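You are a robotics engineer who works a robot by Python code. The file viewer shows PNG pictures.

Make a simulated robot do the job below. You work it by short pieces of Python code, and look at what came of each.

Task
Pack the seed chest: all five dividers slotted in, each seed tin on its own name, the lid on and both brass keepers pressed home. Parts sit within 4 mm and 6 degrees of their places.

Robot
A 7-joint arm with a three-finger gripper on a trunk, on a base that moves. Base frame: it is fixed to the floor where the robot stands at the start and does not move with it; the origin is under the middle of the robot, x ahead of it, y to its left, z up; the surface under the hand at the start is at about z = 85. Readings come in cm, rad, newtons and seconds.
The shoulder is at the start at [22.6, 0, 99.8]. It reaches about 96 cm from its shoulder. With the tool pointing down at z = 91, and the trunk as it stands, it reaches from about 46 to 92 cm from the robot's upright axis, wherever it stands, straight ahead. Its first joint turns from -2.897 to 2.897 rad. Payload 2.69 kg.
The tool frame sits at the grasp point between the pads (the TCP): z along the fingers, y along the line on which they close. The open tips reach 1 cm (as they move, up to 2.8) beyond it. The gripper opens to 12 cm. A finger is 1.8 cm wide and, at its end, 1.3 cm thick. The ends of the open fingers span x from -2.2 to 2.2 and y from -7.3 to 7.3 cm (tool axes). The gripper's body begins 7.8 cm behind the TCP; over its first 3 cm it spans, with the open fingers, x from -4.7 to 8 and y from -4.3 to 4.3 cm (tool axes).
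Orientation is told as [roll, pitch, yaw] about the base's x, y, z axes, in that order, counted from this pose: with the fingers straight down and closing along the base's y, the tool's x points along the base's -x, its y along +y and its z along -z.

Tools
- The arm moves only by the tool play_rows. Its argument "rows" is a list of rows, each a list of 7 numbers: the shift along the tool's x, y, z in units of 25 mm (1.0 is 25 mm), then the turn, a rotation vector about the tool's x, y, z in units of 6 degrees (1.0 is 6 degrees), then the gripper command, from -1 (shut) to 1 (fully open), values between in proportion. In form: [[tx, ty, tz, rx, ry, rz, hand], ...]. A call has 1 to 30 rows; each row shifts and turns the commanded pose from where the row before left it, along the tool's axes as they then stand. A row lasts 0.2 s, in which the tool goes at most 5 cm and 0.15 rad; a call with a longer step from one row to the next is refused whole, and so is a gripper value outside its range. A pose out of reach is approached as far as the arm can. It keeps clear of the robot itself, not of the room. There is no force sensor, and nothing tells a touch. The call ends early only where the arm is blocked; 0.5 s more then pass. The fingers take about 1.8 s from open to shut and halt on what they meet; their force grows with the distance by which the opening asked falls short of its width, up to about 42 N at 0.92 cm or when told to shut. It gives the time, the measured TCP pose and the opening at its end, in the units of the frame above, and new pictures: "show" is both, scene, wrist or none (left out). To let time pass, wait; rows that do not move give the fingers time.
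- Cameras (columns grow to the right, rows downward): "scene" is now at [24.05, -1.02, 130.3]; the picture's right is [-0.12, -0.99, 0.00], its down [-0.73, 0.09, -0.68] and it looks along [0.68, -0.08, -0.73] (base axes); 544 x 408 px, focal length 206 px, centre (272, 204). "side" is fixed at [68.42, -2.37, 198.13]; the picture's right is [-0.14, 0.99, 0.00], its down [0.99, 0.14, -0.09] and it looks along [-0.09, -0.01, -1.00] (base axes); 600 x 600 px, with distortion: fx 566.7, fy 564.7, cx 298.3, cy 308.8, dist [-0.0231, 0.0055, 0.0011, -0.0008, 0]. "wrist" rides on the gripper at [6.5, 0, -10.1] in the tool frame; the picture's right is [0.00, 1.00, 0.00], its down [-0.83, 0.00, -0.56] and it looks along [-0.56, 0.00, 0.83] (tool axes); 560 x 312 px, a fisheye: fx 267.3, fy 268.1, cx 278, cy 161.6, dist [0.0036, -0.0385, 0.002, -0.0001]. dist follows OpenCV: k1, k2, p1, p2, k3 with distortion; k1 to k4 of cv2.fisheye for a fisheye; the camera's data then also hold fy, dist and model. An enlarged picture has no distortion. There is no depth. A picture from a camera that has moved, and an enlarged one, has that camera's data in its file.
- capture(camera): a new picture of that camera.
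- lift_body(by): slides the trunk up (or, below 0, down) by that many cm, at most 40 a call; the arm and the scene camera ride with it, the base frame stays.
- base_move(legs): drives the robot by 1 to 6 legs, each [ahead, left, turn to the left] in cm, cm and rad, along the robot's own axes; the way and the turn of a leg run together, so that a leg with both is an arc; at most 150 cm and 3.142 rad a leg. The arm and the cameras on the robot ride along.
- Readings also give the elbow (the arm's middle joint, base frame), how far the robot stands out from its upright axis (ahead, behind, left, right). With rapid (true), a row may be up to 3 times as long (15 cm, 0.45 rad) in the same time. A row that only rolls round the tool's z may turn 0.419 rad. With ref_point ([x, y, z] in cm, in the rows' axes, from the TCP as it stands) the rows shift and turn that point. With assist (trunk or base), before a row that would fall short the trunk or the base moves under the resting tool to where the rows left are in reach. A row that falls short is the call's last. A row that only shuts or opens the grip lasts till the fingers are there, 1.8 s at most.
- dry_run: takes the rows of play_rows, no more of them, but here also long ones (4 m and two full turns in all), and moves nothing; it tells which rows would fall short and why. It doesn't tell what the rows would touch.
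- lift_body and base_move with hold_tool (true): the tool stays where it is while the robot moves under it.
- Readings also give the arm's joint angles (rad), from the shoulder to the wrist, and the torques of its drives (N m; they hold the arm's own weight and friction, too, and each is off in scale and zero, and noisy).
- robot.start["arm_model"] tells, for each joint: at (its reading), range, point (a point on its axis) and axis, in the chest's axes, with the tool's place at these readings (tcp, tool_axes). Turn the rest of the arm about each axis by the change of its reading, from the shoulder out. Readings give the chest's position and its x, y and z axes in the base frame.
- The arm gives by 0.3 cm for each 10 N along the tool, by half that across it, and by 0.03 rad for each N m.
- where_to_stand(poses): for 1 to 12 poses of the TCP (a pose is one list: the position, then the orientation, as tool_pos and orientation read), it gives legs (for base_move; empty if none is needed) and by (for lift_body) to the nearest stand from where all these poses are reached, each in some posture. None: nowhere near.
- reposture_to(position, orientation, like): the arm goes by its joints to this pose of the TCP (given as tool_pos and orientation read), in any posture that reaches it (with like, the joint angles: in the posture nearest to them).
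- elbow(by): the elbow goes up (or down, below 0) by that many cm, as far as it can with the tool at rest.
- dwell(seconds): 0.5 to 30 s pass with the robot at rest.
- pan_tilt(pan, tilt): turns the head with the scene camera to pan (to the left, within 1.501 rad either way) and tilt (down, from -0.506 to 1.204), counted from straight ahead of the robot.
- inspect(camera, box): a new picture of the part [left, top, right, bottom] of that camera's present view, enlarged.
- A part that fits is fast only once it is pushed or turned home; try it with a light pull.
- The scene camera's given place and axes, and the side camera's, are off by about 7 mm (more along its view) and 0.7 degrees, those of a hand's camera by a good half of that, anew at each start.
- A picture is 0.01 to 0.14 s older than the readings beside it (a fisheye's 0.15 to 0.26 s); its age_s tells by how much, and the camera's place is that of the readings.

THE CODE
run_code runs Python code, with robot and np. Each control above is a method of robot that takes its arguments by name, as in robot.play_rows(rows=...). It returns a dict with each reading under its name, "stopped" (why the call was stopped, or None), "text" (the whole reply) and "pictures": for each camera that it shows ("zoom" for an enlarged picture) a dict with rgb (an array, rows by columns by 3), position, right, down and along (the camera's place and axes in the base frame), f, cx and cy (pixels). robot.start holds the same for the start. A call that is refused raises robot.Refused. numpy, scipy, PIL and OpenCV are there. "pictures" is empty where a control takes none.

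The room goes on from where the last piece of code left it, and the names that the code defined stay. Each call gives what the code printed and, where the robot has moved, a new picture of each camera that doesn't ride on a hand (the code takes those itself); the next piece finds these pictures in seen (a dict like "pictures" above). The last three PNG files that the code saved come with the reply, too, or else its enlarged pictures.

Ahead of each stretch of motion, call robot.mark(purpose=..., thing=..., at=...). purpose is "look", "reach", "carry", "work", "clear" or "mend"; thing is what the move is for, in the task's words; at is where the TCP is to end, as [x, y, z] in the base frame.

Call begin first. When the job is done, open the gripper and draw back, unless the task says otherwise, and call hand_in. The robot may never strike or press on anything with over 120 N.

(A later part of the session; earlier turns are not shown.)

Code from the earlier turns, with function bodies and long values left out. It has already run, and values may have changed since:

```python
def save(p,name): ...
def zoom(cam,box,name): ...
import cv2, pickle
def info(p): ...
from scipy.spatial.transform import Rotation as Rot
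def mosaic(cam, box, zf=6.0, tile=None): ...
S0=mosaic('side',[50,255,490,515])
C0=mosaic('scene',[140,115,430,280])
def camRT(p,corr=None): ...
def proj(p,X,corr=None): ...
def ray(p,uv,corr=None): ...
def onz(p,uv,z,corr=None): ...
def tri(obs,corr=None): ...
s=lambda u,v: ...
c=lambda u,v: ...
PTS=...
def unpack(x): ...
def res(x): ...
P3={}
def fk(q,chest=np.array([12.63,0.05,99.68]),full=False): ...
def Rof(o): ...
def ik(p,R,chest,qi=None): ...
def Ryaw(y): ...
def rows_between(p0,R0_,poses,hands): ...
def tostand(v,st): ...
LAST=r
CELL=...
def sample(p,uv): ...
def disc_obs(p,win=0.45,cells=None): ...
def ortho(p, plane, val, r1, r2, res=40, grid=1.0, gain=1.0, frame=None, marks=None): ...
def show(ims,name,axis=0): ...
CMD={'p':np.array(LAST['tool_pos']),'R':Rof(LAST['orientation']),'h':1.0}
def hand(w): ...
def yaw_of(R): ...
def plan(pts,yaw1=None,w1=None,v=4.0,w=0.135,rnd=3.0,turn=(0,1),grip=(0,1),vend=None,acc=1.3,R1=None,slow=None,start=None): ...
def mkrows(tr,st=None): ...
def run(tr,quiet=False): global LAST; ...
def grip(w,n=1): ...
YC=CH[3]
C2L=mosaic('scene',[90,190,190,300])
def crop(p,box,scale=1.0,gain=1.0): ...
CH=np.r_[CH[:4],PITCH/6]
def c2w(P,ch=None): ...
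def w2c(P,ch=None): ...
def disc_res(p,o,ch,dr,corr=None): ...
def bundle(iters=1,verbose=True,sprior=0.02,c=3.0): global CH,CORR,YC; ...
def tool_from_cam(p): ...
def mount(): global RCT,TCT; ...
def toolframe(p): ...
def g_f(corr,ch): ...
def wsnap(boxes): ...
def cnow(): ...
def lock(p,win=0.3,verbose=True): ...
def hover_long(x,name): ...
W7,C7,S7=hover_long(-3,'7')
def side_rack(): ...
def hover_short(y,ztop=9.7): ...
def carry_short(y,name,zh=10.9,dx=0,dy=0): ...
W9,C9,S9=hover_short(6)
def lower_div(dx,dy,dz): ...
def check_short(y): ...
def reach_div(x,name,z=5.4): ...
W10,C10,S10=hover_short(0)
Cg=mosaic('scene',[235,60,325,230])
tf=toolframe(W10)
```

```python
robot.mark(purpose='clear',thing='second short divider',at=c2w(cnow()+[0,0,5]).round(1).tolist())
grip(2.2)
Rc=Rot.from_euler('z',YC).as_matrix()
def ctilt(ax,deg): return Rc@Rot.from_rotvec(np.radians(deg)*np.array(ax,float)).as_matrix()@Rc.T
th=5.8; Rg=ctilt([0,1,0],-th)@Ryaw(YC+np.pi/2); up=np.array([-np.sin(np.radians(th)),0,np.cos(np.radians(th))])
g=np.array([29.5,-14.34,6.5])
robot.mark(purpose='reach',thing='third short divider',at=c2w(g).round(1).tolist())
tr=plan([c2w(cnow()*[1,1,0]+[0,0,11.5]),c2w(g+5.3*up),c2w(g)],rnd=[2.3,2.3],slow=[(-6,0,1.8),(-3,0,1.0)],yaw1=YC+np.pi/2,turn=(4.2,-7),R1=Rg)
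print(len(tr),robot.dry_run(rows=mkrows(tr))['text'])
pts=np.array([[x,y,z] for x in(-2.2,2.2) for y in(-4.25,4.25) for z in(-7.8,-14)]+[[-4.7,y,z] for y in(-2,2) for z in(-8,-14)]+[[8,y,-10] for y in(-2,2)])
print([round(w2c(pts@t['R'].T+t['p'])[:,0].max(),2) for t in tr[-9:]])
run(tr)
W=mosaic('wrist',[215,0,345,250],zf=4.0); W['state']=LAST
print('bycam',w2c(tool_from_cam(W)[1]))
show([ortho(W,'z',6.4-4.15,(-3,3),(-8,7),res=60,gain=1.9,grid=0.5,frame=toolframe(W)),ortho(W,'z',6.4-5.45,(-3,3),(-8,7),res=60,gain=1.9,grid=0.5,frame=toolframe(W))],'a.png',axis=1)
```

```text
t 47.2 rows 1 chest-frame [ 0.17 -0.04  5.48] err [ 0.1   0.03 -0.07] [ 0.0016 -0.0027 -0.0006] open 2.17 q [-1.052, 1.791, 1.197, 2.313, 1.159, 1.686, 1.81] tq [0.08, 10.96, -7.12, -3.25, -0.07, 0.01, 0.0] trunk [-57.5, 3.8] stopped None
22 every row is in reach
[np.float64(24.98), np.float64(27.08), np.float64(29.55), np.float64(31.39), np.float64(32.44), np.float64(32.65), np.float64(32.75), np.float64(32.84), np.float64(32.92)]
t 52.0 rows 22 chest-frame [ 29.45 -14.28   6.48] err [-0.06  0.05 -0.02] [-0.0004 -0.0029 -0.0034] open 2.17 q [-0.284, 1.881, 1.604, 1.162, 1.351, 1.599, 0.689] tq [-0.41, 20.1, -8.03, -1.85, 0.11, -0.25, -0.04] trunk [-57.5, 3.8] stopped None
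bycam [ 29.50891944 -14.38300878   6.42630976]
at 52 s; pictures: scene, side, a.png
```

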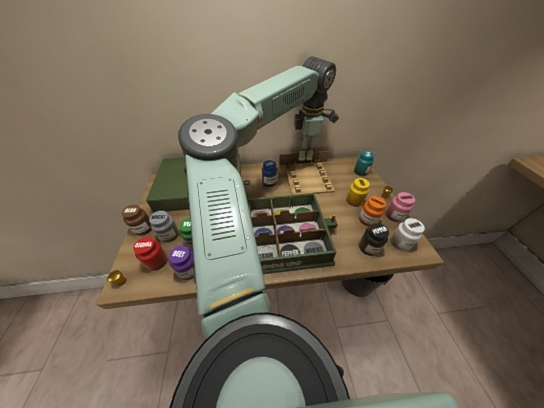

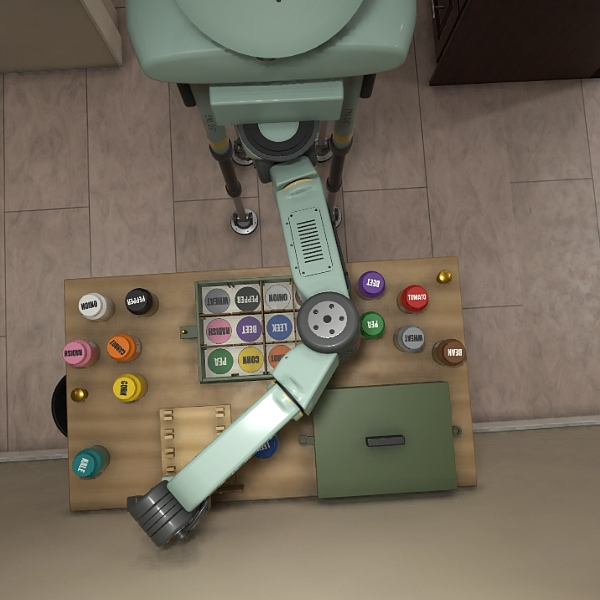

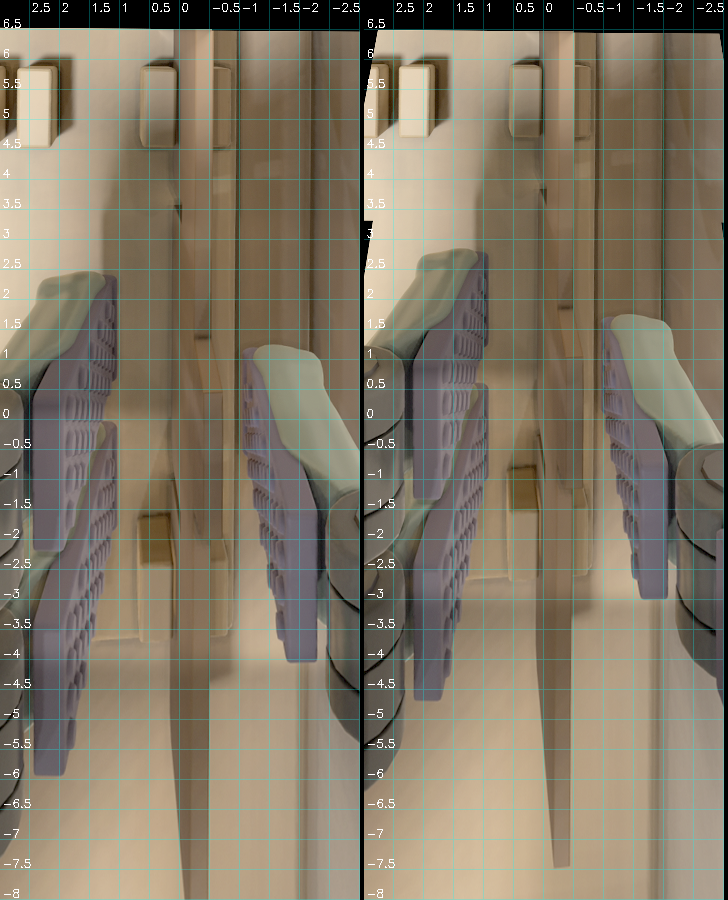

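```python
grip(0)
robot.mark(purpose='carry',thing='third short divider',at=c2w([0,-6,6.7]).round(1).tolist())
zh=12.05
tr=plan([c2w(g+8.7*up),c2w([0,-6.03,zh+3.2]),c2w([0,-6.03,zh])],rnd=[2.0,2.0],slow=[(0,1.8,0.9)],yaw1=YC-0.001,turn=(9,-2.2),R1=Ryaw(YC-0.001))
print(len(tr),robot.dry_run(rows=mkrows(tr))['text'],[round(w2c(pts@t['R'].T+t['p'])[:,0].max(),2) for t in tr[:10]]); run(tr)
W11,C11,S11=hover_short(-6)
```

```text
t 53.1 rows 1 chest-frame [ 29.47 -14.27   6.48] err [-0.04  0.07 -0.02] [-0.002  -0.0002 -0.0024] open 0.32 q [-0.283, 1.881, 1.604, 1.157, 1.349, 1.6, 0.689] tq [0.54, 19.73, -7.76, -1.91, -0.15, 0.02, 0.06] trunk [-57.5, 3.8] stopped None
21 every row is in reach [np.float64(32.84), np.float64(32.75), np.float64(32.62), np.float64(32.36), np.float64(31.91), np.float64(30.42), np.float64(27.99), np.float64(25.82), np.float64(23.91), np.float64(22.09)]
t 57.7 rows 21 chest-frame [-0.02 -6.11 11.91] err [-0.   -0.08 -0.14] [-0.0008 -0.0012  0.0044] open 0.32 q [-0.843, 1.859, 1.084, 2.176, 1.045, 1.778, 1.672] tq [0.31, 11.59, -7.24, -3.39, -0.1, -0.14, -0.06] trunk [-57.5, 3.8] stopped None
lock 173 0.0033 [-0.0011 -0.0001 -0.0007 -0.0023  0.0955 -0.0879]
lock 232 0.0093 [ 0.0001  0.0005 -0.0002  0.0483 -0.0026  0.0226]
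lock 265 0.0029 [-0.0001 -0.     -0.0001  0.0003  0.0049 -0.0214]
tcp [-0.02110568 -6.10810976 11.90903537] cmd [-0.   -6.03 12.05] bycam [-0.17182924 -5.97279553 11.88685881] [-0.00082776 -0.00105765  0.00122322]
at 58 s; pictures: scene, side, a.png, b.png
```

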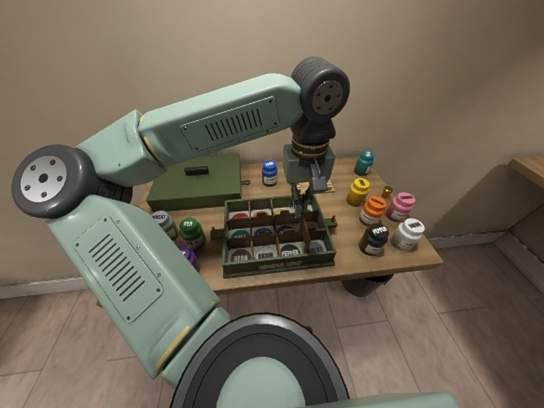

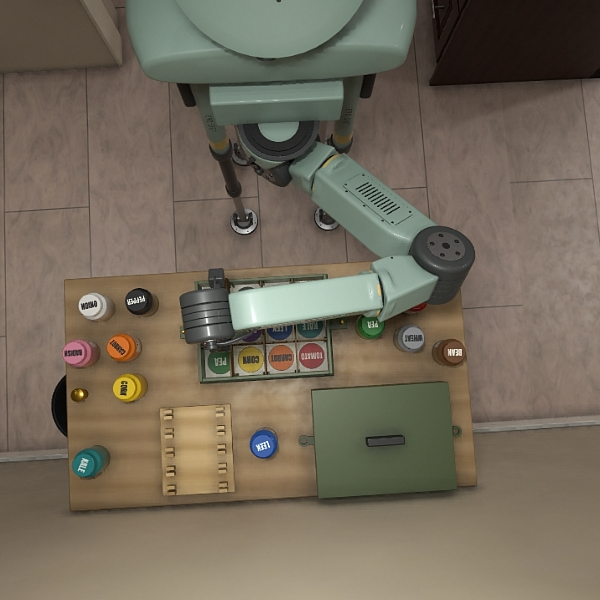

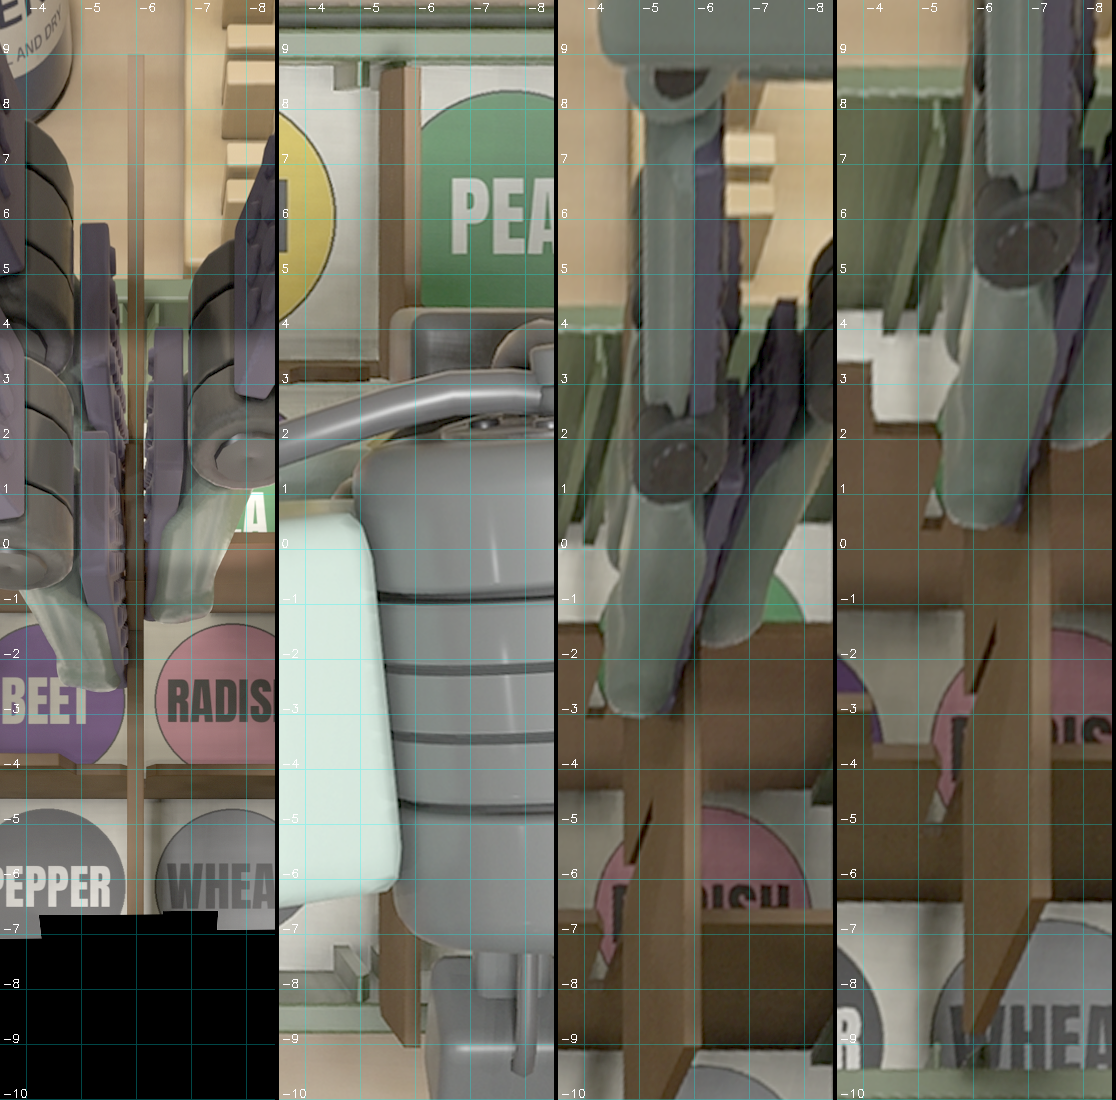

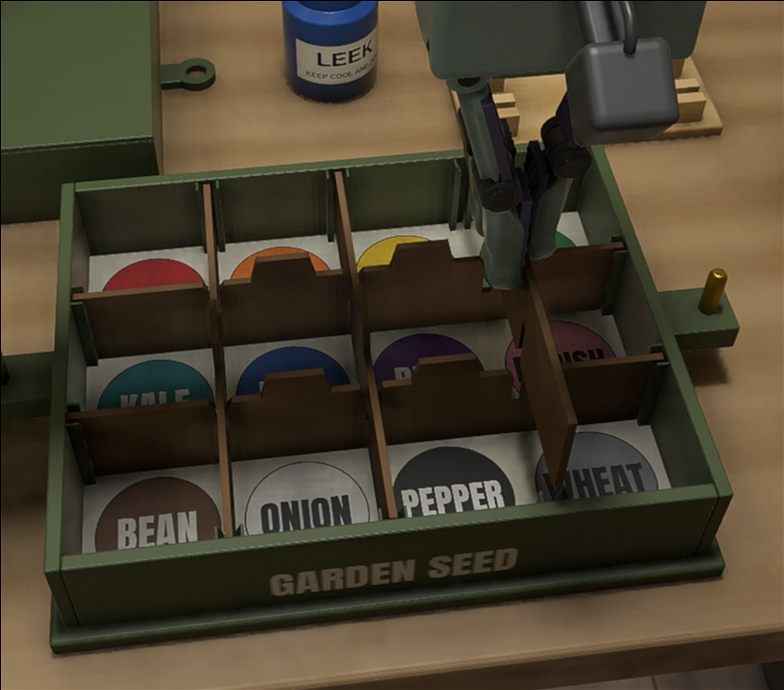

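```python
lower_div(0.15,-0.02,5.45); check_short(-6)
```

```text
t 59.5 rows 7 chest-frame [ 0.16 -6.04  6.49] err [ 0.01  0.01 -0.12] [-0.0012  0.0008  0.0044] open 0.32 q [-0.848, 1.792, 1.194, 2.255, 1.157, 1.71, 1.655] tq [-0.03, 10.9, -6.82, -2.78, -0.11, -0.1, -0.01] trunk [-57.5, 3.8] stopped None
lock 216 0.0095 [ 0.0003  0.0005 -0.0002  0.045  -0.014   0.0154]
at 60 s; pictures: scene, side, b.png, a.png
```

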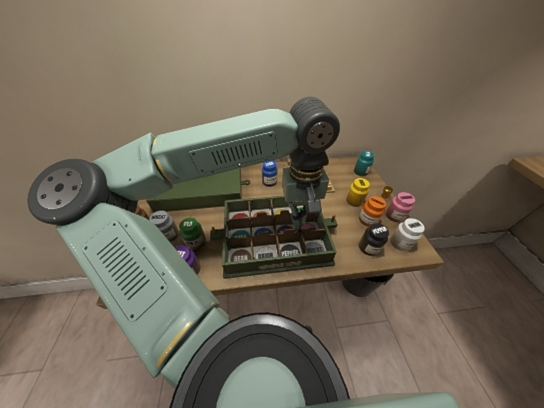

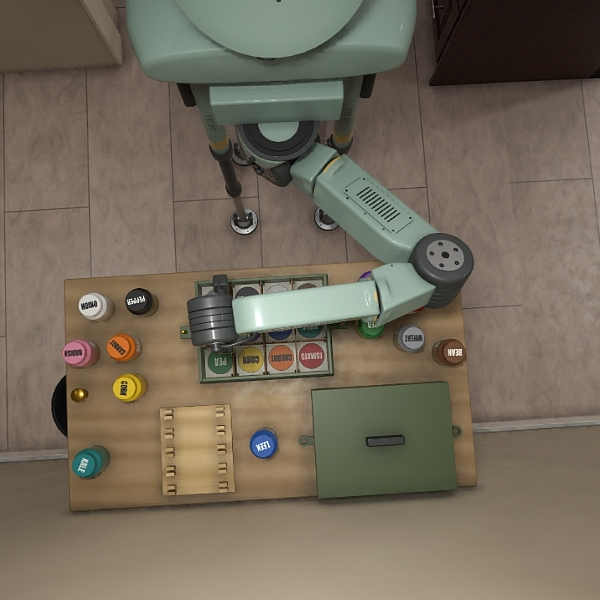

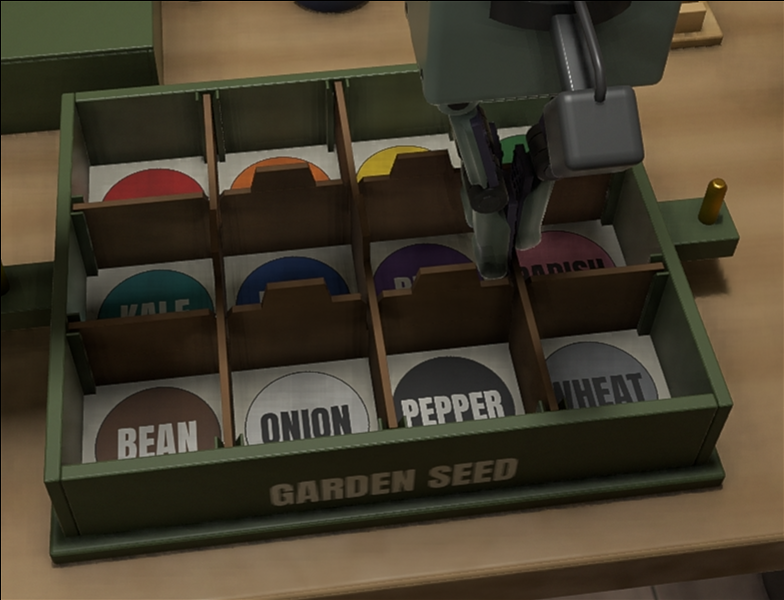

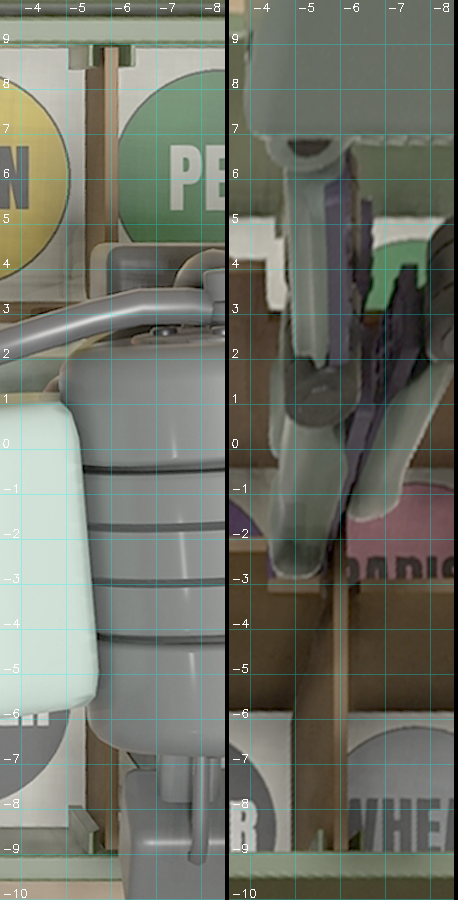

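```python
S12=mosaic('side',[50,265,490,515]); S12['adj']=S9['adj']
C12=mosaic('scene',[240,140,440,270]); lock(C12)
for n,ob in PTS.items(): P3[n]=tri(ob)
TIN={n:w2c(P3[n])[:2] for n in CELL if n in PTS}
TIN['leek']=np.array([22.15,-0.95]); TIN['tomato']=w2c(onz(S0,np.array((1473,171))*1.5,c2w([0,0,6.55])[2]))[:2]; TIN['bean']=w2c(onz(S0,np.array((1626,392))*1.5,c2w([0,0,6.55])[2]))[:2]
ZT=6.55
def patch(p,c,z,h=3.0,res=40):
    a=np.arange(-h,h+1e-6,1/res); A,B=np.meshgrid(-a,-a); P=np.stack([c[0]+B,c[1]+A,np.full_like(A,z)],-1)
    return sample(p,proj(p,c2w(P))),B,A
def textfit(p,c,z=None):
    z=ZT if z is None else z
    I,X,Y_=patch(p,c,z); m=np.hypot(X,Y_)<1.78
    base=np.median(I[m],0); d=np.linalg.norm(I-base,axis=-1); thr=0.5*np.percentile(d[m],93)
    T=(d>thr)&(np.hypot(X,Y_)<1.88)
    nl,lab,stt,_=cv2.connectedComponentsWithStats(T.astype(np.uint8)); T=np.isin(lab,[i for i in range(1,nl) if stt[i,4]>120])
    pts_=np.stack([X[T],Y_[T]],1)
    best=None
    for a in np.radians(np.arange(-90,90,0.5)):
        u=pts_@[np.cos(a),np.sin(a)]; h=np.percentile(u,99)-np.percentile(u,1)
        if best is None or h<best[0]: best=(h,a)
    a=best[1]; e1=np.array([np.cos(a),np.sin(a)]); e2=np.array([-e1[1],e1[0]]); u=pts_@e1; v=pts_@e2
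    cc=e1*0.5*(np.percentile(u,99)+np.percentile(u,1))+e2*0.5*(np.percentile(v,99.7)+np.percentile(v,0.3))
    return np.array(c)+cc,np.degrees(a)
ims=[]; TANG={}
for n in CELL:
    p=S12 if n not in('beet','tomato','pea') else (S7 if False else S0)
    c,a=textfit(p,TIN[n]); c,a=textfit(p,c); TIN[n]=c; TANG[n]=a
    print(n,c.round(2),round(a,1), [np.round(np.r_[textfit(q,c)],2) for q in ([C12] if c[1]<5 else [C0,C2L] if n in('wheat',) else [C2L] if n in('bean','tomato') else [C0])])
    ims.append(ortho(p,'z',ZT,(c[1]-3.2,c[1]+3.2),(c[0]-3.2,c[0]+3.2),res=45,grid=0,gain=1.3,marks=[(c[1],c[0],2.0),(c[1],c[0])])[:286,:286])
show([np.concatenate(ims[i:i+4],1) for i in (0,4,8)],'a.png')
c=TIN['leek']; show([ortho(C12,'x',c[0],(c[1]-4,c[1]+4),(-4,9),res=60,gain=1.7,grid=0.5)],'b.png')
```

```text
lock 194 0.0097 [-0.0001  0.0002 -0.0001  0.0414  0.0038 -0.0066]
tomato [-3.77 29.28] -0.5 [array([-3.75, 29.31, -0.5 ])]
carrot [  2.26 -27.03] -46.5 [array([  2.31, -27.05, -46.5 ])]
corn [  9.88 -26.16] 83.0 [array([  9.94, -26.17,  83.  ])]
pea [ 0.85 20.56] 1.5 [array([ 0.91, 20.56,  1.  ])]
kale [ 23.45 -34.07] 67.5 [array([ 23.52, -34.09,  67.  ])]
leek [21.98 -1.13] 16.5 [array([22.04, -1.13, 16.  ])]
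beet [-6.96 21.22] -14.0 [array([ -6.9 ,  21.22, -14.  ])]
radish [  2.8  -35.34] 0.0 [array([  2.85, -35.36,   0.5 ])]
bean [ 6.99 35.5 ] -3.0 [array([ 7.02, 35.53, -3.5 ])]
onion [ -5.97 -32.11] 9.0 [array([ -5.93, -32.14,   9.  ])]
pepper [ -6.33 -23.33] 9.5 [array([ -6.28, -23.36,   9.  ])]
wheat [ 3.89 27.98] -1.5 [array([ 3.94, 27.99, -2.  ]), array([ 3.93, 28.6 , -2.5 ])]
at 60 s; pictures: a.png, b.png
```

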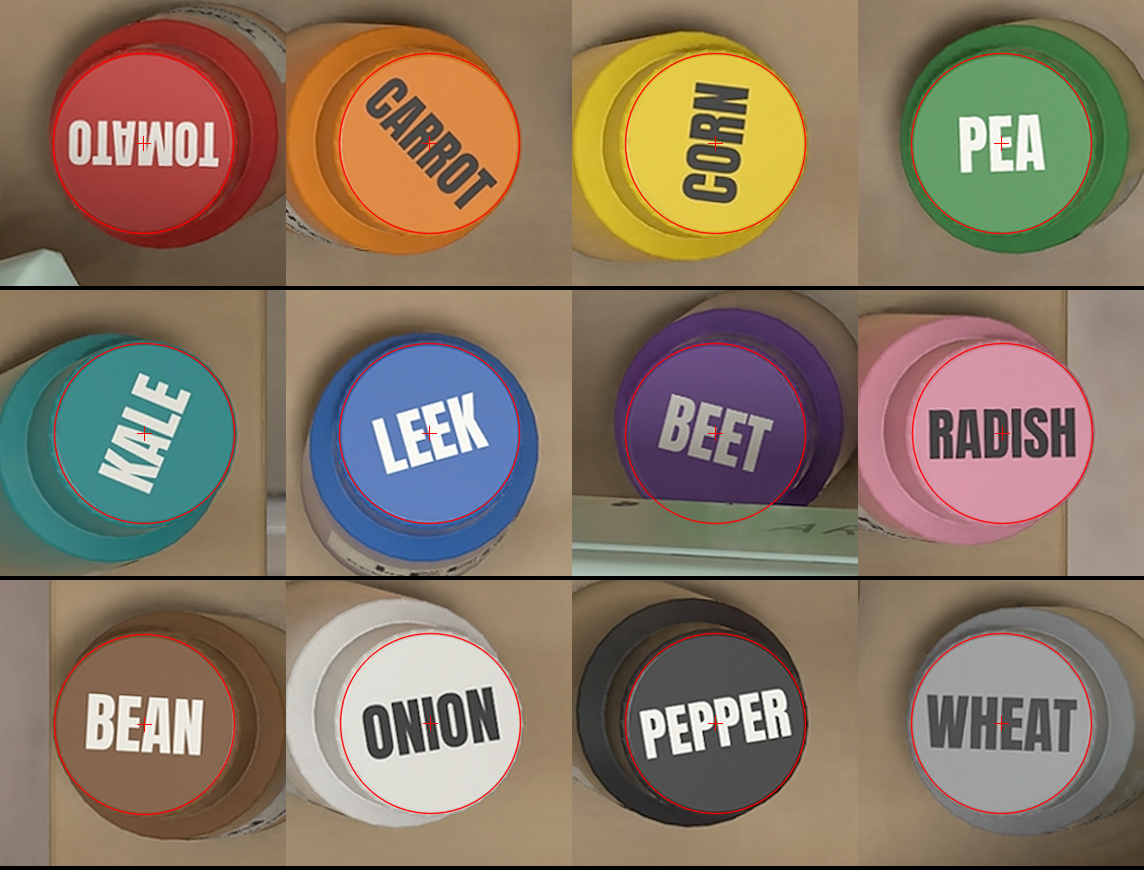

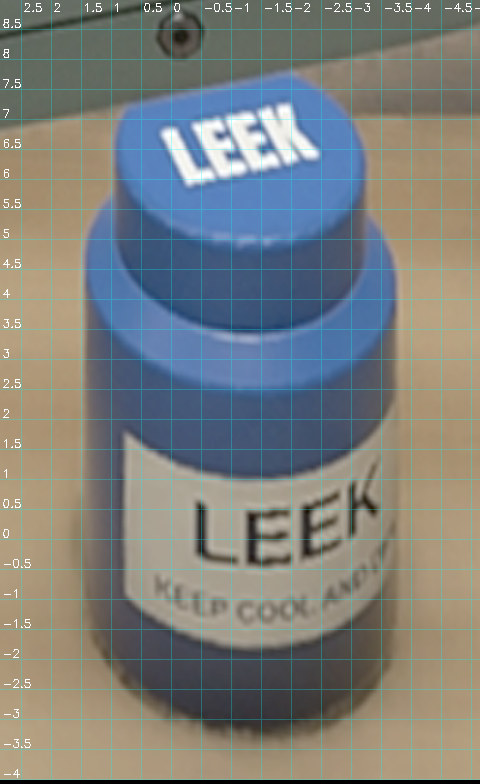

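```python
TANG['tomato']=179.5
ZG=8.3
def tin_in_tool(z=1.6):
    p=dict(robot.inspect(camera='wrist',box=[218,30,338,150])['pictures']['zoom'],cam='wrist')
    Rt,pt=tool_from_cam(p); ztop=w2c(pt)[2]-z/CH[4]
    c=w2c(pt)[:2]
    for i in range(3): c,a=textfit(p,c,ztop)
    off=Rt.T@(c2w([c[0],c[1],ztop])-pt)
    im=ortho(p,'z',z,(-3.2,3.2),(-3.2,3.2),res=50,gain=1.3,frame=lambda P:P@Rt.T+pt,marks=[(off[1],off[0],2.08),(off[1],off[0])])
    return off,a,im,c
def bias(yaw):
    # actual minus commanded TCP, chest frame, as seen so far
    k=yaw-YC; return np.array([-0.035,0.0])+Rot.from_euler('z',k).apply([-0.05,0.055,0])[:2]
def reach_tin(n,k,zt=12.3,opening=6.0):
    yaw=YC+np.radians(90*k+TANG[n]); g=np.r_[TIN[n]-bias(yaw),ZG]
    robot.mark(purpose='reach',thing=n+' tin',at=c2w(g).round(1).tolist())
    s0=cnow(); rise=max(zt,s0[2]+3.0)
    tr=plan([c2w([s0[0],s0[1],rise]),c2w([g[0],g[1],zt+0.5]),c2w(g)],rnd=[1.6,2.5],slow=[(-2.0,0,1.2)],yaw1=yaw,turn=(rise-s0[2]-0.7,-3.0),w1=opening,grip=(rise-s0[2],rise-s0[2]+8),R1=Ryaw(yaw))
    d=robot.dry_run(rows=mkrows(tr)[:30])['text']
    if 'every row' not in d: print(d); raise RuntimeError('reach')
    run(tr)
    off,a,im,c=tin_in_tool(1.6); print(n,'in tool',off.round(2),'angle',a,'at',c.round(2)); return off,im
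robot.mark(purpose='clear',thing='third short divider',at=c2w(cnow()+[0,0,5]).round(1).tolist())
grip(1.8)
off,im=reach_tin('pepper',0)
C=mosaic('scene',[340,190,430,270]); c=TIN['pepper']
show([im,ortho(C,'x',c[0],(c[1]-5,c[1]+5),(-4,12),res=40,gain=1.7)],'a.png',axis=1)
```

```text
t 60.3 rows 1 chest-frame [ 0.03 -5.98  6.52] err [-0.14  0.05 -0.09] [-0.0029 -0.0006 -0.0016] open 1.8 q [-0.846, 1.791, 1.194, 2.255, 1.157, 1.71, 1.658] tq [0.01, 11.95, -7.46, -3.2, -0.13, 0.05, 0.0] trunk [-57.5, 3.8] stopped None
t 63.4 rows 13 chest-frame [ -6.21 -23.44   8.12] err [ 0.04 -0.06 -0.18] [-0.0009 -0.0004  0.0016] open 5.94 q [-0.3, 1.93, 1.278, 2.093, 1.114, 1.632, 1.108] tq [-0.5, 12.27, -8.04, -3.48, -0.16, 0.05, 0.02] trunk [-57.5, 3.8] stopped None
pepper in tool [-0.25  0.12  1.6 ] angle 9.5 at [ -6.   -23.26]
at 63 s; pictures: scene, side, a.png
```

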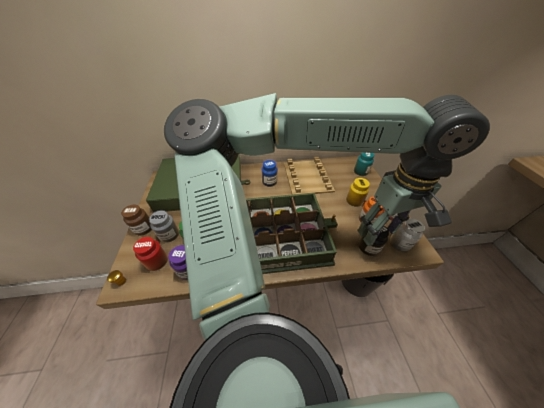

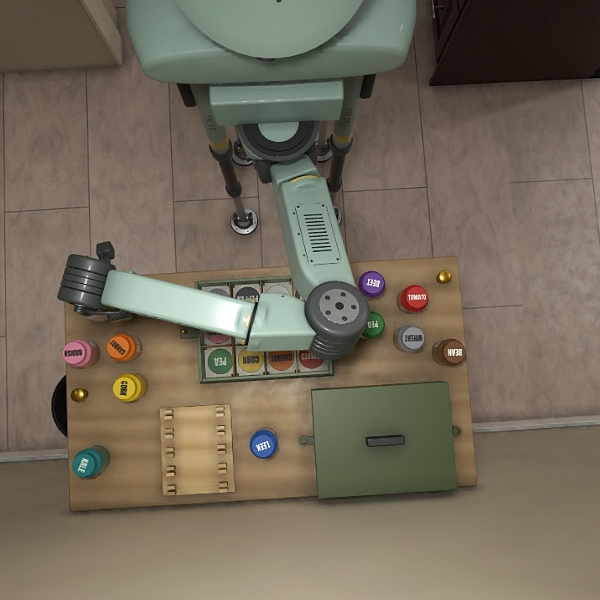

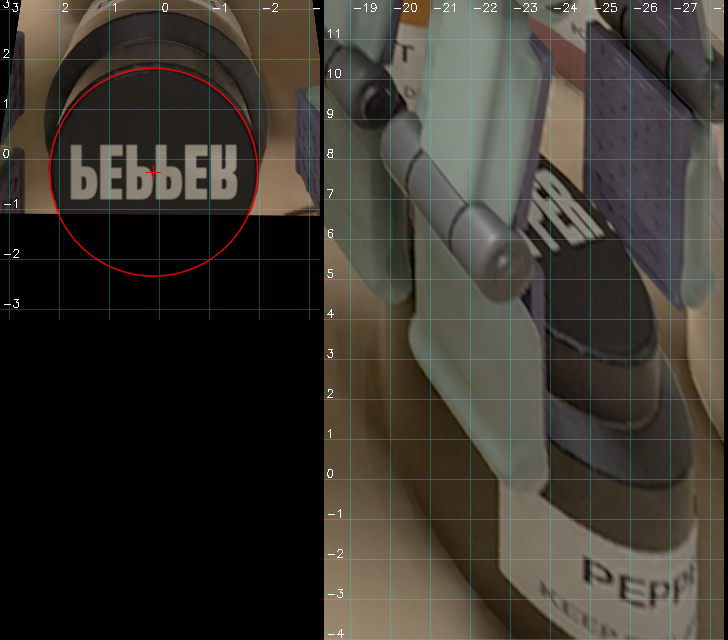

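```python
def textfit2(p,c,z=None):
    z=ZT if z is None else z
    I,X,Y_=patch(p,c,z,res=80); m=np.hypot(X,Y_)<1.78
    base=np.median(I[m],0); d=np.linalg.norm(I-base,axis=-1); thr=0.5*np.percentile(d[m],95)
    T=(d>thr)&(np.hypot(X,Y_)<1.92)
    nl,lab,stt,_=cv2.connectedComponentsWithStats(T.astype(np.uint8)); T=np.isin(lab,[i for i in range(1,nl) if stt[i,4]>900])
    pts_=np.stack([X[T],Y_[T]],1)[::3]
    A=np.radians(np.arange(-90,90,0.5)); U=pts_@np.array([np.cos(A),np.sin(A)]); q=np.percentile(U,[1,99],axis=0); a=A[np.argmin(q[1]-q[0])]
    e1=np.array([np.cos(a),np.sin(a)]); e2=np.array([-e1[1],e1[0]]); u=np.percentile(pts_@e1,[1,99]); v=np.percentile(pts_@e2,[0.5,99.5])
    return np.array(c)+e1*u.mean()+e2*v.mean(),np.degrees(a),v[1]-v[0]
TW={n:textfit2(S12 if n not in('beet','tomato','pea') else S0,TIN[n])[2] for n in CELL}; print({k:round(v,3) for k,v in TW.items()})
def tin_in_tool(n,z=1.6):
    p=dict(robot.inspect(camera='wrist',box=[213,75,343,205])['pictures']['zoom'],cam='wrist')
    Rt,pt=tool_from_cam(p); ztop=w2c(pt)[2]-z/CH[4]; c=w2c(pt)[:2]; cam=w2c(camRT(p)[1])
    for i in range(4):
        c,a,wd=textfit2(p,c,ztop)
        if i in(1,2):
            s_=TW[n]/wd; ztop=cam[2]+(ztop-cam[2])*s_; c=cam[:2]+(c-cam[:2])*s_
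    off=Rt.T@(c2w([c[0],c[1],ztop])-pt)
    im=ortho(p,'z',off[2],(-3.2,3.2),(-3.2,3.2),res=50,gain=1.3,frame=lambda P:P@Rt.T+pt,marks=[(off[1],off[0],2.08*CH[4]),(off[1],off[0])])[::-1].copy()
    return off,a,im,np.r_[c,ztop]
off,a,im,c=tin_in_tool('pepper'); print(off.round(2),a,c.round(2),TIN['pepper']); show(im,'a.png')
```

```text
{'tomato': np.float64(3.233), 'carrot': np.float64(3.225), 'corn': np.float64(2.567), 'pea': np.float64(1.817), 'kale': np.float64(2.378), 'leek': np.float64(2.281), 'beet': np.float64(2.281), 'radish': np.float64(3.213), 'bean': np.float64(2.518), 'onion': np.float64(2.913), 'pepper': np.float64(3.212), 'wheat': np.float64(3.22)}
[-0.15  0.11  1.4 ] 9.0 [ -6.11 -23.29   6.91] [ -6.32720771 -23.33341118]
at 63 s; pictures: a.png
```

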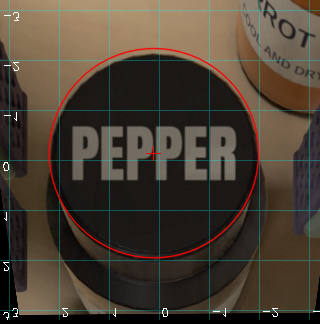

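```python
def close_tin(off):
    t=dict(CMD); t['p']=CMD['p']+CMD['R']@np.array([off[0],off[1],0]); t['h']=hand(4.9)
    t2=dict(t); t2['h']=hand(3.4)
    run([t,t2,t2] if np.hypot(*off[:2])>0.12 else [dict(CMD,h=hand(3.4))])
def carry_tin(n,k,off,zb=6.3,ztr=9.1,via=None):
    yaw=YC+np.radians(90*k); i,j=CELL[n]
    o=Rot.from_euler('z',-YC).apply(Ryaw(yaw)@np.array([off[0],0,0]))[:2]
    g=np.array([6.0*i,6.0*j])-bias(yaw)-o; z0=ZG+1.0
    robot.mark(purpose='carry',thing=n+' tin',at=c2w([*g,z0]).round(1).tolist())
    s0=cnow()
    tr=plan([c2w([s0[0],s0[1],z0+ztr] if via is None else via),c2w([*g,z0+ztr]),c2w([*g,z0+zb])],rnd=[3.0,2.3],slow=[(0,1.0,1.2)],yaw1=yaw,turn=(3,-2.0),R1=Ryaw(yaw))
    d=robot.dry_run(rows=mkrows(tr)[:30])['text']
    if 'every row' not in d: print(d); raise RuntimeError('reach')
    run(tr)
def hover_tin(n,extra=True):
    off,a,im,c=tin_in_tool(n); i,j=CELL[n]
    W=mosaic('wrist',[140,0,420,230],zf=3.0,tile=(110,110)); lock(W)
    Rt,pt=tool_from_cam(W); cw=w2c(Rt@off+pt)
    print(n,'in tool',off.round(2),'angle',a,'| tcp bycam',w2c(pt).round(2),'cmd',cnow().round(2),'| cap at',cw.round(2),'want',6*i,6*j)
    C=mosaic('scene',[215,165,345,285]); lock(C)
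    zb=cw[2]-7.5
    show([im,ortho(C,'z',zb,(6*j-4,6*j+4),(6*i-4,6*i+4),res=50,gain=1.6,marks=[(6*j,6*i,2.58)]),ortho(W,'z',zb,(6*j-4,6*j+4),(6*i-4,6*i+4),res=50,gain=1.6,marks=[(6*j,6*i,2.58)])],'a.png',axis=1); save(C,'b.png')
    return cw,W,C
close_tin(off)
off,a,im,c=tin_in_tool('pepper'); print(off.round(2),a)
carry_tin('pepper',0,off)
cw,W,C=hover_tin('pepper')
```

```text
t 64.7 rows 3 chest-frame [ -6.   -23.16   8.33] err [0.09 0.11 0.03] [0.     0.     0.0006] open 4.12 q [-0.307, 1.929, 1.272, 2.093, 1.112, 1.634, 1.114] tq [-0.01, 11.46, -7.02, -2.99, -0.13, -0.12, -0.02] trunk [-57.5, 3.8] stopped None
[-0.06  0.04  1.61] 9.5
t 67.6 rows 13 chest-frame [-6.05 -3.19 15.47] err [-0.05 -0.15 -0.14] [ 0.0045  0.003  -0.0016] open 4.12 q [-0.949, 1.876, 0.885, 2.276, 0.871, 1.843, 1.604] tq [-0.26, 10.14, -6.39, -4.96, 0.01, -0.09, -0.05] trunk [-57.5, 3.8] stopped None
lock 145 0.0048 [ 0.0002 -0.0011  0.0005 -0.1367  0.1442  0.267 ]
pepper in tool [-0.05  0.04  1.58] angle -0.5 | tcp bycam [-6.14 -3.01 15.75] cmd [-5.98 -3.06 15.6 ] | cap at [-6.09 -2.96 14.19] want -6 -3.0
lock 197 0.0083 [ 0.0002 -0.0004 -0.0001  0.0062 -0.0122 -0.0068]
at 68 s; pictures: scene, side, a.png, b.png
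```

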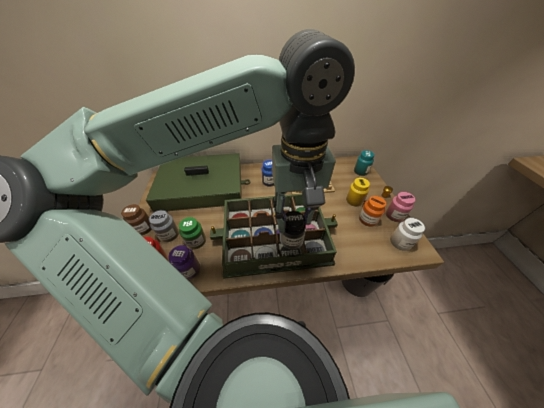

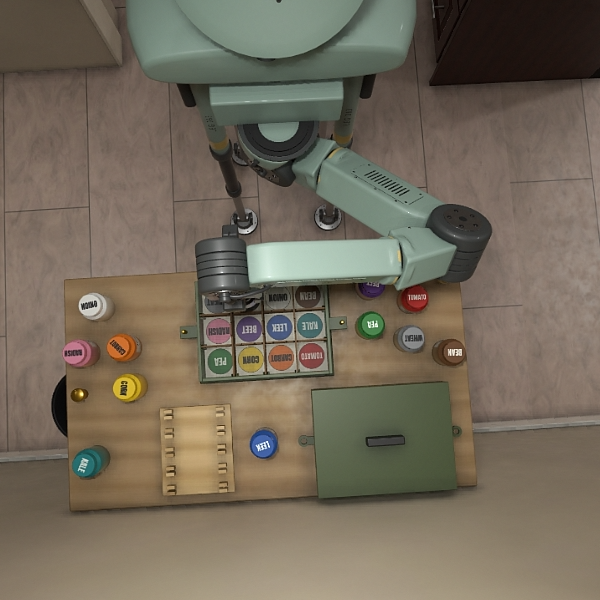

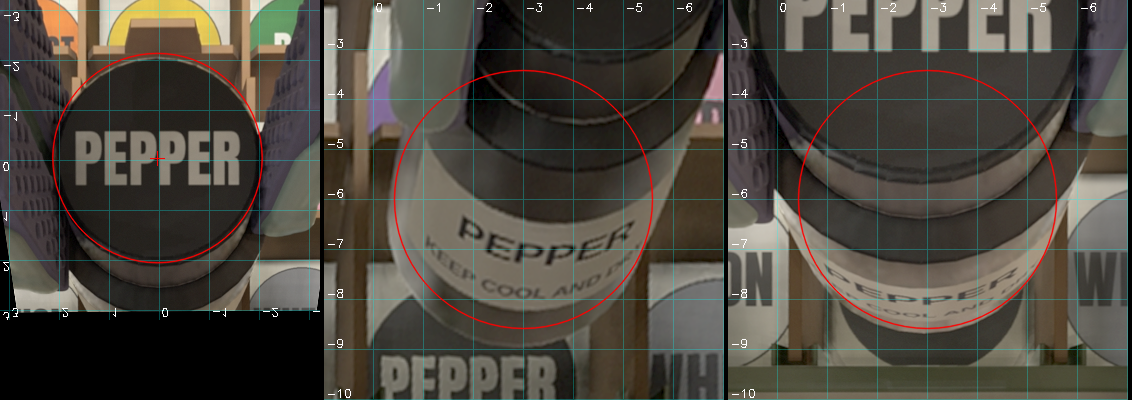

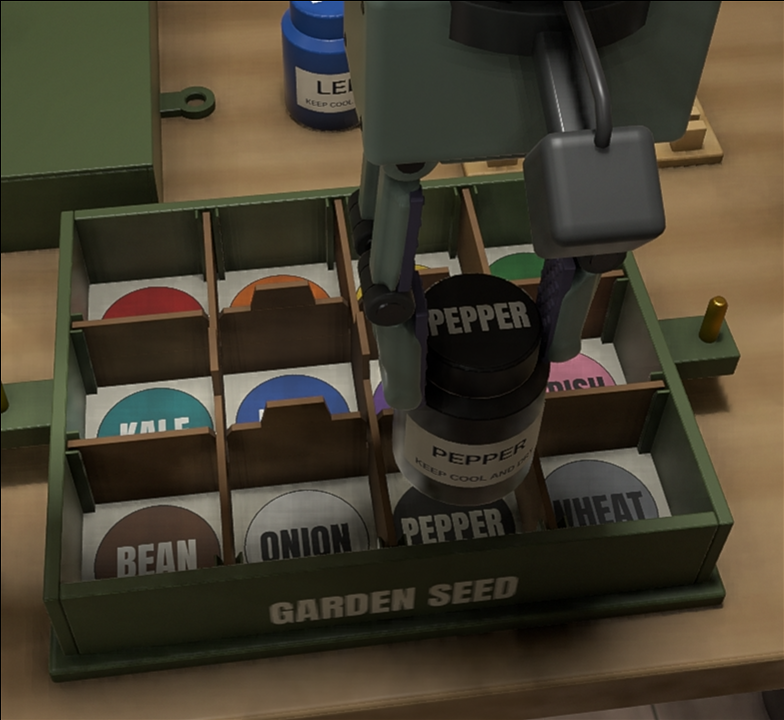

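```python
def set_tin(n,dx=0,dy=0,dz=6.35):
    b=cnow()+[dx,dy,0]
    run(plan([c2w(b+[0,0,-0.45]),c2w(b+[0,0,-dz])],v=1.5,rnd=0.3,slow=[(0,1.0,0.7),(-0.8,0,0.7)],acc=1.0))
    off,a,im,c=tin_in_tool(n); print(' set: in tool',off.round(2),a,c.round(2)); return off
def release_tin(n):
    robot.mark(purpose='clear',thing=n+' tin',at=c2w(cnow()+[0,0,3]).round(1).tolist()); grip(4.7)
def check_placed(names,name='b.png'):
    S=mosaic('side',[190,270,345,390]); S['adj']=S9['adj']
    C=mosaic('scene',[215,185,345,285]); C['adj']=C9['adj']
    for n in names:
        i,j=CELL[n]; out=[]
        for p in (S,C):
            try:
                c=np.array([6.0*i,6.0*j])
                for k in range(2): c,a,wd=textfit2(p,c,7.55)
                out.append(np.round(np.r_[c-[6*i,6*j],a,wd/TW[n]],2).tolist())
            except Exception as e: out.append(None)
        print('placed',n,out)
    show([ortho(S,'z',7.55,(-13.5,13.5),(-10.5,10.5),res=28,gain=1.3,grid=0,marks=[(6*CELL[n][1],6*CELL[n][0],2.08) for n in names]),C['rgb']],name,axis=1)
o=set_tin('pepper',0.1,0)
assert abs(o[2]-1.58)<0.3
release_tin('pepper')
off,a,im,c=None,None,None,None
def reach_tin(n,k,zt=12.3,opening=6.0):
    yaw=YC+np.radians(90*k+TANG[n]); g=np.r_[TIN[n]-bias(yaw),ZG]
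    robot.mark(purpose='reach',thing=n+' tin',at=c2w(g).round(1).tolist())
    s0=cnow(); rise=max(zt,s0[2]+3.3)
    tr=plan([c2w([s0[0],s0[1],rise]),c2w([g[0],g[1],zt+0.5]),c2w(g)],rnd=[1.6,2.5],slow=[(-2.0,0,1.2)],yaw1=yaw,turn=(rise-s0[2]-0.7,-3.0),w1=opening,grip=(rise-s0[2],rise-s0[2]+8),R1=Ryaw(yaw))
    d=robot.dry_run(rows=mkrows(tr)[:30])['text']
    if 'every row' not in d: print(d); raise RuntimeError('reach')
    run(tr)
    off,a,im,c=tin_in_tool(n); print(n,'in tool',off.round(2),'angle',a,'at',c.round(2)); return off,im
off,im=reach_tin('onion',0); show(im,'a.png')
check_placed(['pepper'])
```

```text
t 69.3 rows 7 chest-frame [-5.93 -2.88  9.24] err [-0.09  0.16 -0.01] [0.0025 0.0026 0.0004] open 4.12 q [-1.004, 1.857, 1.028, 2.389, 0.976, 1.707, 1.63] tq [0.59, 10.08, -4.95, -3.19, -0.1, -0.54, -0.04] trunk [-57.5, 3.8] stopped None
 set: in tool [-0.04  0.04  1.56] 0.0 [-5.87 -2.92  7.79]
t 70.1 rows 1 chest-frame [-5.76 -2.94  9.1 ] err [ 0.09  0.14 -0.15] [0.0045 0.003  0.0004] open 4.75 q [-1.004, 1.855, 1.031, 2.393, 0.979, 1.703, 1.628] tq [0.18, 9.68, -6.22, -4.14, -0.08, -0.02, -0.03] trunk [-57.5, 3.8] stopped None
t 73.3 rows 14 chest-frame [ -5.88 -32.09   8.19] err [-0.02  0.06 -0.11] [ 0.0008  0.0035 -0.0037] open 5.97 q [-0.035, 1.916, 1.37, 1.859, 1.18, 1.655, 1.107] tq [0.06, 14.23, -8.91, -3.14, -0.18, 0.08, 0.05] trunk [-57.5, 3.8] stopped None
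onion in tool [-0.17  0.1   1.67] angle 9.0 at [ -5.7  -31.98   6.51]
placed pepper [[0.04, 0.15, 0.0, 0.98], [0.06, -0.09, 0.0, 0.83]]
at 73 s; pictures: scene, side, a.png, b.png
```

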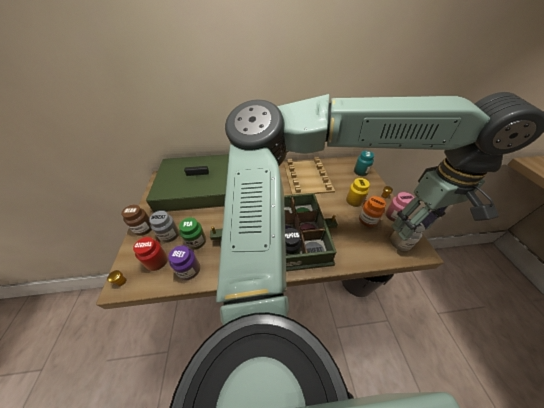

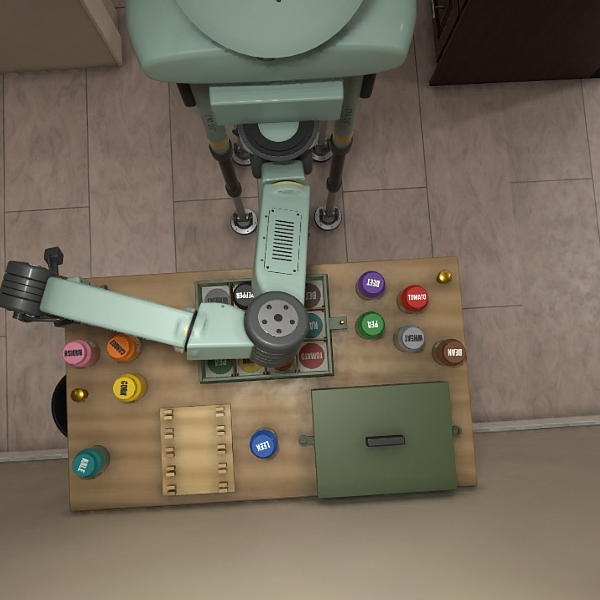

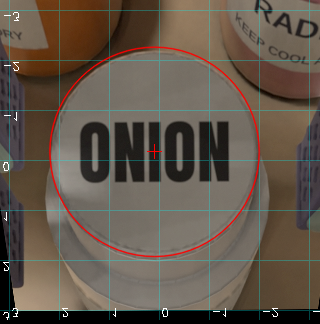

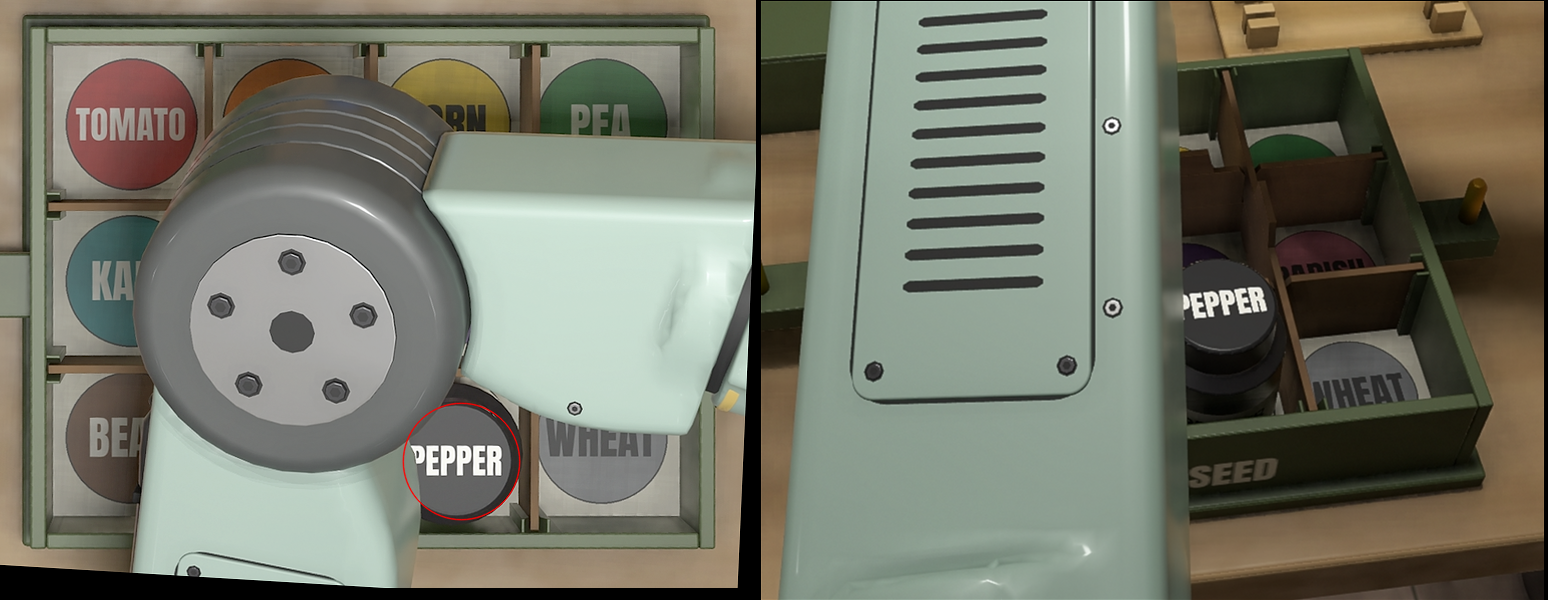

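```python
def rawuv(cam,P):
    p=dict(S0) if cam=='side' else dict(C9)
    uv=proj(p,P); x=(uv[0]-p['cx'])/p['f']; y=(uv[1]-p['cy'])/p['f']
    if cam=='side':
        r2=x*x+y*y; k=1-0.0231*r2+0.0055*r2*r2; return np.array([298.3+566.7*x*k,308.8+564.7*y*k])
    return np.array([272+206.5*x,204+206.5*y])
def look_at(cam,Pc):
    u,v=rawuv(cam,c2w(Pc)); w,h=(100,100) if cam=='side' else (90,68)
    u=int(np.clip(u-w/2,0,(600 if cam=='side' else 544)-w)); v=int(np.clip(v-h/2,0,(600 if cam=='side' else 408)-h))
    p=dict(robot.inspect(camera=cam,box=[u,v,u+w,v+h])['pictures']['zoom'],cam=cam)
    if cam=='side': p['adj']=S9['adj']
    return p
def seen_tin(n,c0,z,cams=('side','scene')):
    out={}
    for cam in cams:
        p=look_at(cam,[*c0,z])
        try:
            c=np.array(c0,float)
            for k in range(2): c,a,wd=textfit2(p,c,z)
            if abs(wd/TW[n]-1)<0.05: out[cam]=(c,a)
        except Exception: pass
    return out
def remeasure(n):
    o=seen_tin(n,TIN[n],ZT); print(' check',n,{k:(np.round(v[0]-TIN[n],2).tolist(),v[1]) for k,v in o.items()})
    return any(np.linalg.norm(v[0]-TIN[n])<0.25 for v in o.values())
def hover2(n):
    off,a,im,c=tin_in_tool(n); i,j=CELL[n]; want=np.array([6.0*i,6.0*j])
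    W=mosaic('wrist',[140,0,420,230],zf=3.0,tile=(110,110)); lock(W,verbose=False)
    Rt,pt=tool_from_cam(W); cw=w2c(Rt@off+pt)
    cr=w2c(Rof(LAST['orientation'])@off+LAST['tool_pos'])
    zc=cnow()[2]-0.08-off[2]
    s_=seen_tin(n,want,zc)
    print(' hover',n,'in tool',off.round(2),'angle',a,'| wrist',(cw-[*want,zc]).round(2),len(W.get('dobs',[])),'| reading',(cr-[*want,zc]).round(2),'|',{k:np.round(v[0]-want,2).tolist() for k,v in s_.items()})
    est=[cw[:2]-want]+[v[0]-want for v in s_.values()]
    return np.mean(est,0),off
PLACED=['pepper']
def do_tin(n,k,off,nxt,knext,via=None):
    close_tin(off)
    assert 3.9<LAST['opening']<4.3
    off,a,im,c=tin_in_tool(n); print(' held',off.round(2),a)
    carry_tin(n,k,off,via=via)
    e,off=hover2(n)
    assert np.linalg.norm(e)<0.4, 'off centre'
    ok=remeasure(nxt) if nxt else True
    o=set_tin(n,-0.8*e[0],-0.8*e[1],dz=6.3)
    assert abs(o[2]-off[2])<0.25, 'slipped'
    PLACED.append(n)
    if nxt is None: return None
    ok=ok or remeasure(nxt)
    assert ok,'next tin not seen where it was'
    release_tin(n)
    off,im=reach_tin(nxt,knext); show(im,'a.png'); check_placed(PLACED[-3:]); return off
off=do_tin('onion',0,off,'radish',0)
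```

```text
t 74.6 rows 3 chest-frame [ -5.77 -31.96   8.16] err [-0.07  0.06 -0.14] [-0.0011  0.0028 -0.0037] open 4.11 q [-0.04, 1.916, 1.365, 1.857, 1.178, 1.658, 1.112] tq [0.03, 13.03, -7.01, -2.24, -0.06, -0.07, -0.03] trunk [-57.5, 3.8] stopped None
 held [-0.03  0.05  1.57] 9.0
t 78.2 rows 16 chest-frame [-5.88  3.08 15.36] err [ 0.03  0.15 -0.25] [-0.0026  0.0025  0.0034] open 4.11 q [-1.201, 1.878, 0.864, 2.302, 0.845, 1.833, 1.82] tq [-0.41, 9.79, -6.17, -5.06, -0.03, -0.1, -0.05] trunk [-57.5, 3.8] stopped None
 hover onion in tool [-0.03  0.06  1.57] angle 0.5 | wrist [-0.02  0.19  0.23] 138 | reading [ 0.14  0.14 -0.15] | {}
 check radish {'side': ([-0.0, -0.0], np.float64(1.0)), 'scene': ([0.02, -0.02], np.float64(0.5))}
t 79.8 rows 7 chest-frame [-5.92  2.9   9.42] err [-0.01  0.1   0.12] [-0.0026  0.0025  0.0034] open 4.11 q [-1.211, 1.806, 0.993, 2.423, 0.969, 1.745, 1.798] tq [0.01, 10.11, -5.1, -3.63, 0.12, -0.1, -0.05] trunk [-57.5, 3.8] stopped None
 set: in tool [-0.02  0.06  1.55] 1.0 [-5.9   2.84  7.83]
t 80.3 rows 1 chest-frame [-5.89  2.8   9.13] err [ 0.04  0.01 -0.17] [-0.0026  0.0025  0.0034] open 4.75 q [-1.211, 1.805, 0.997, 2.426, 0.974, 1.744, 1.796] tq [-0.27, 9.69, -6.06, -4.05, -0.04, -0.07, 0.01] trunk [-57.5, 3.8] stopped None
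t 84.1 rows 17 chest-frame [  2.87 -35.44   8.27] err [-0.   -0.05 -0.03] [0.0013 0.0033 0.0024] open 6.04 q [0.04, 1.916, 1.473, 1.55, 1.223, 1.672, 1.508] tq [-0.49, 16.25, -8.63, -2.17, 0.0, -0.1, -0.04] trunk [-57.5, 3.8] stopped None
radish in tool [-0.09  0.25  1.77] angle 1.0 at [  2.86 -35.24   6.36]
placed pepper [[-0.43, 0.21, -36.5, 1.14], [-0.58, -0.26, -18.0, 1.14]]
placed onion [[0.91, -0.82, 37.5, 1.28], [2.4, -0.45, -10.5, 1.28]]
at 84 s; pictures: scene, side, a.png, b.png
```

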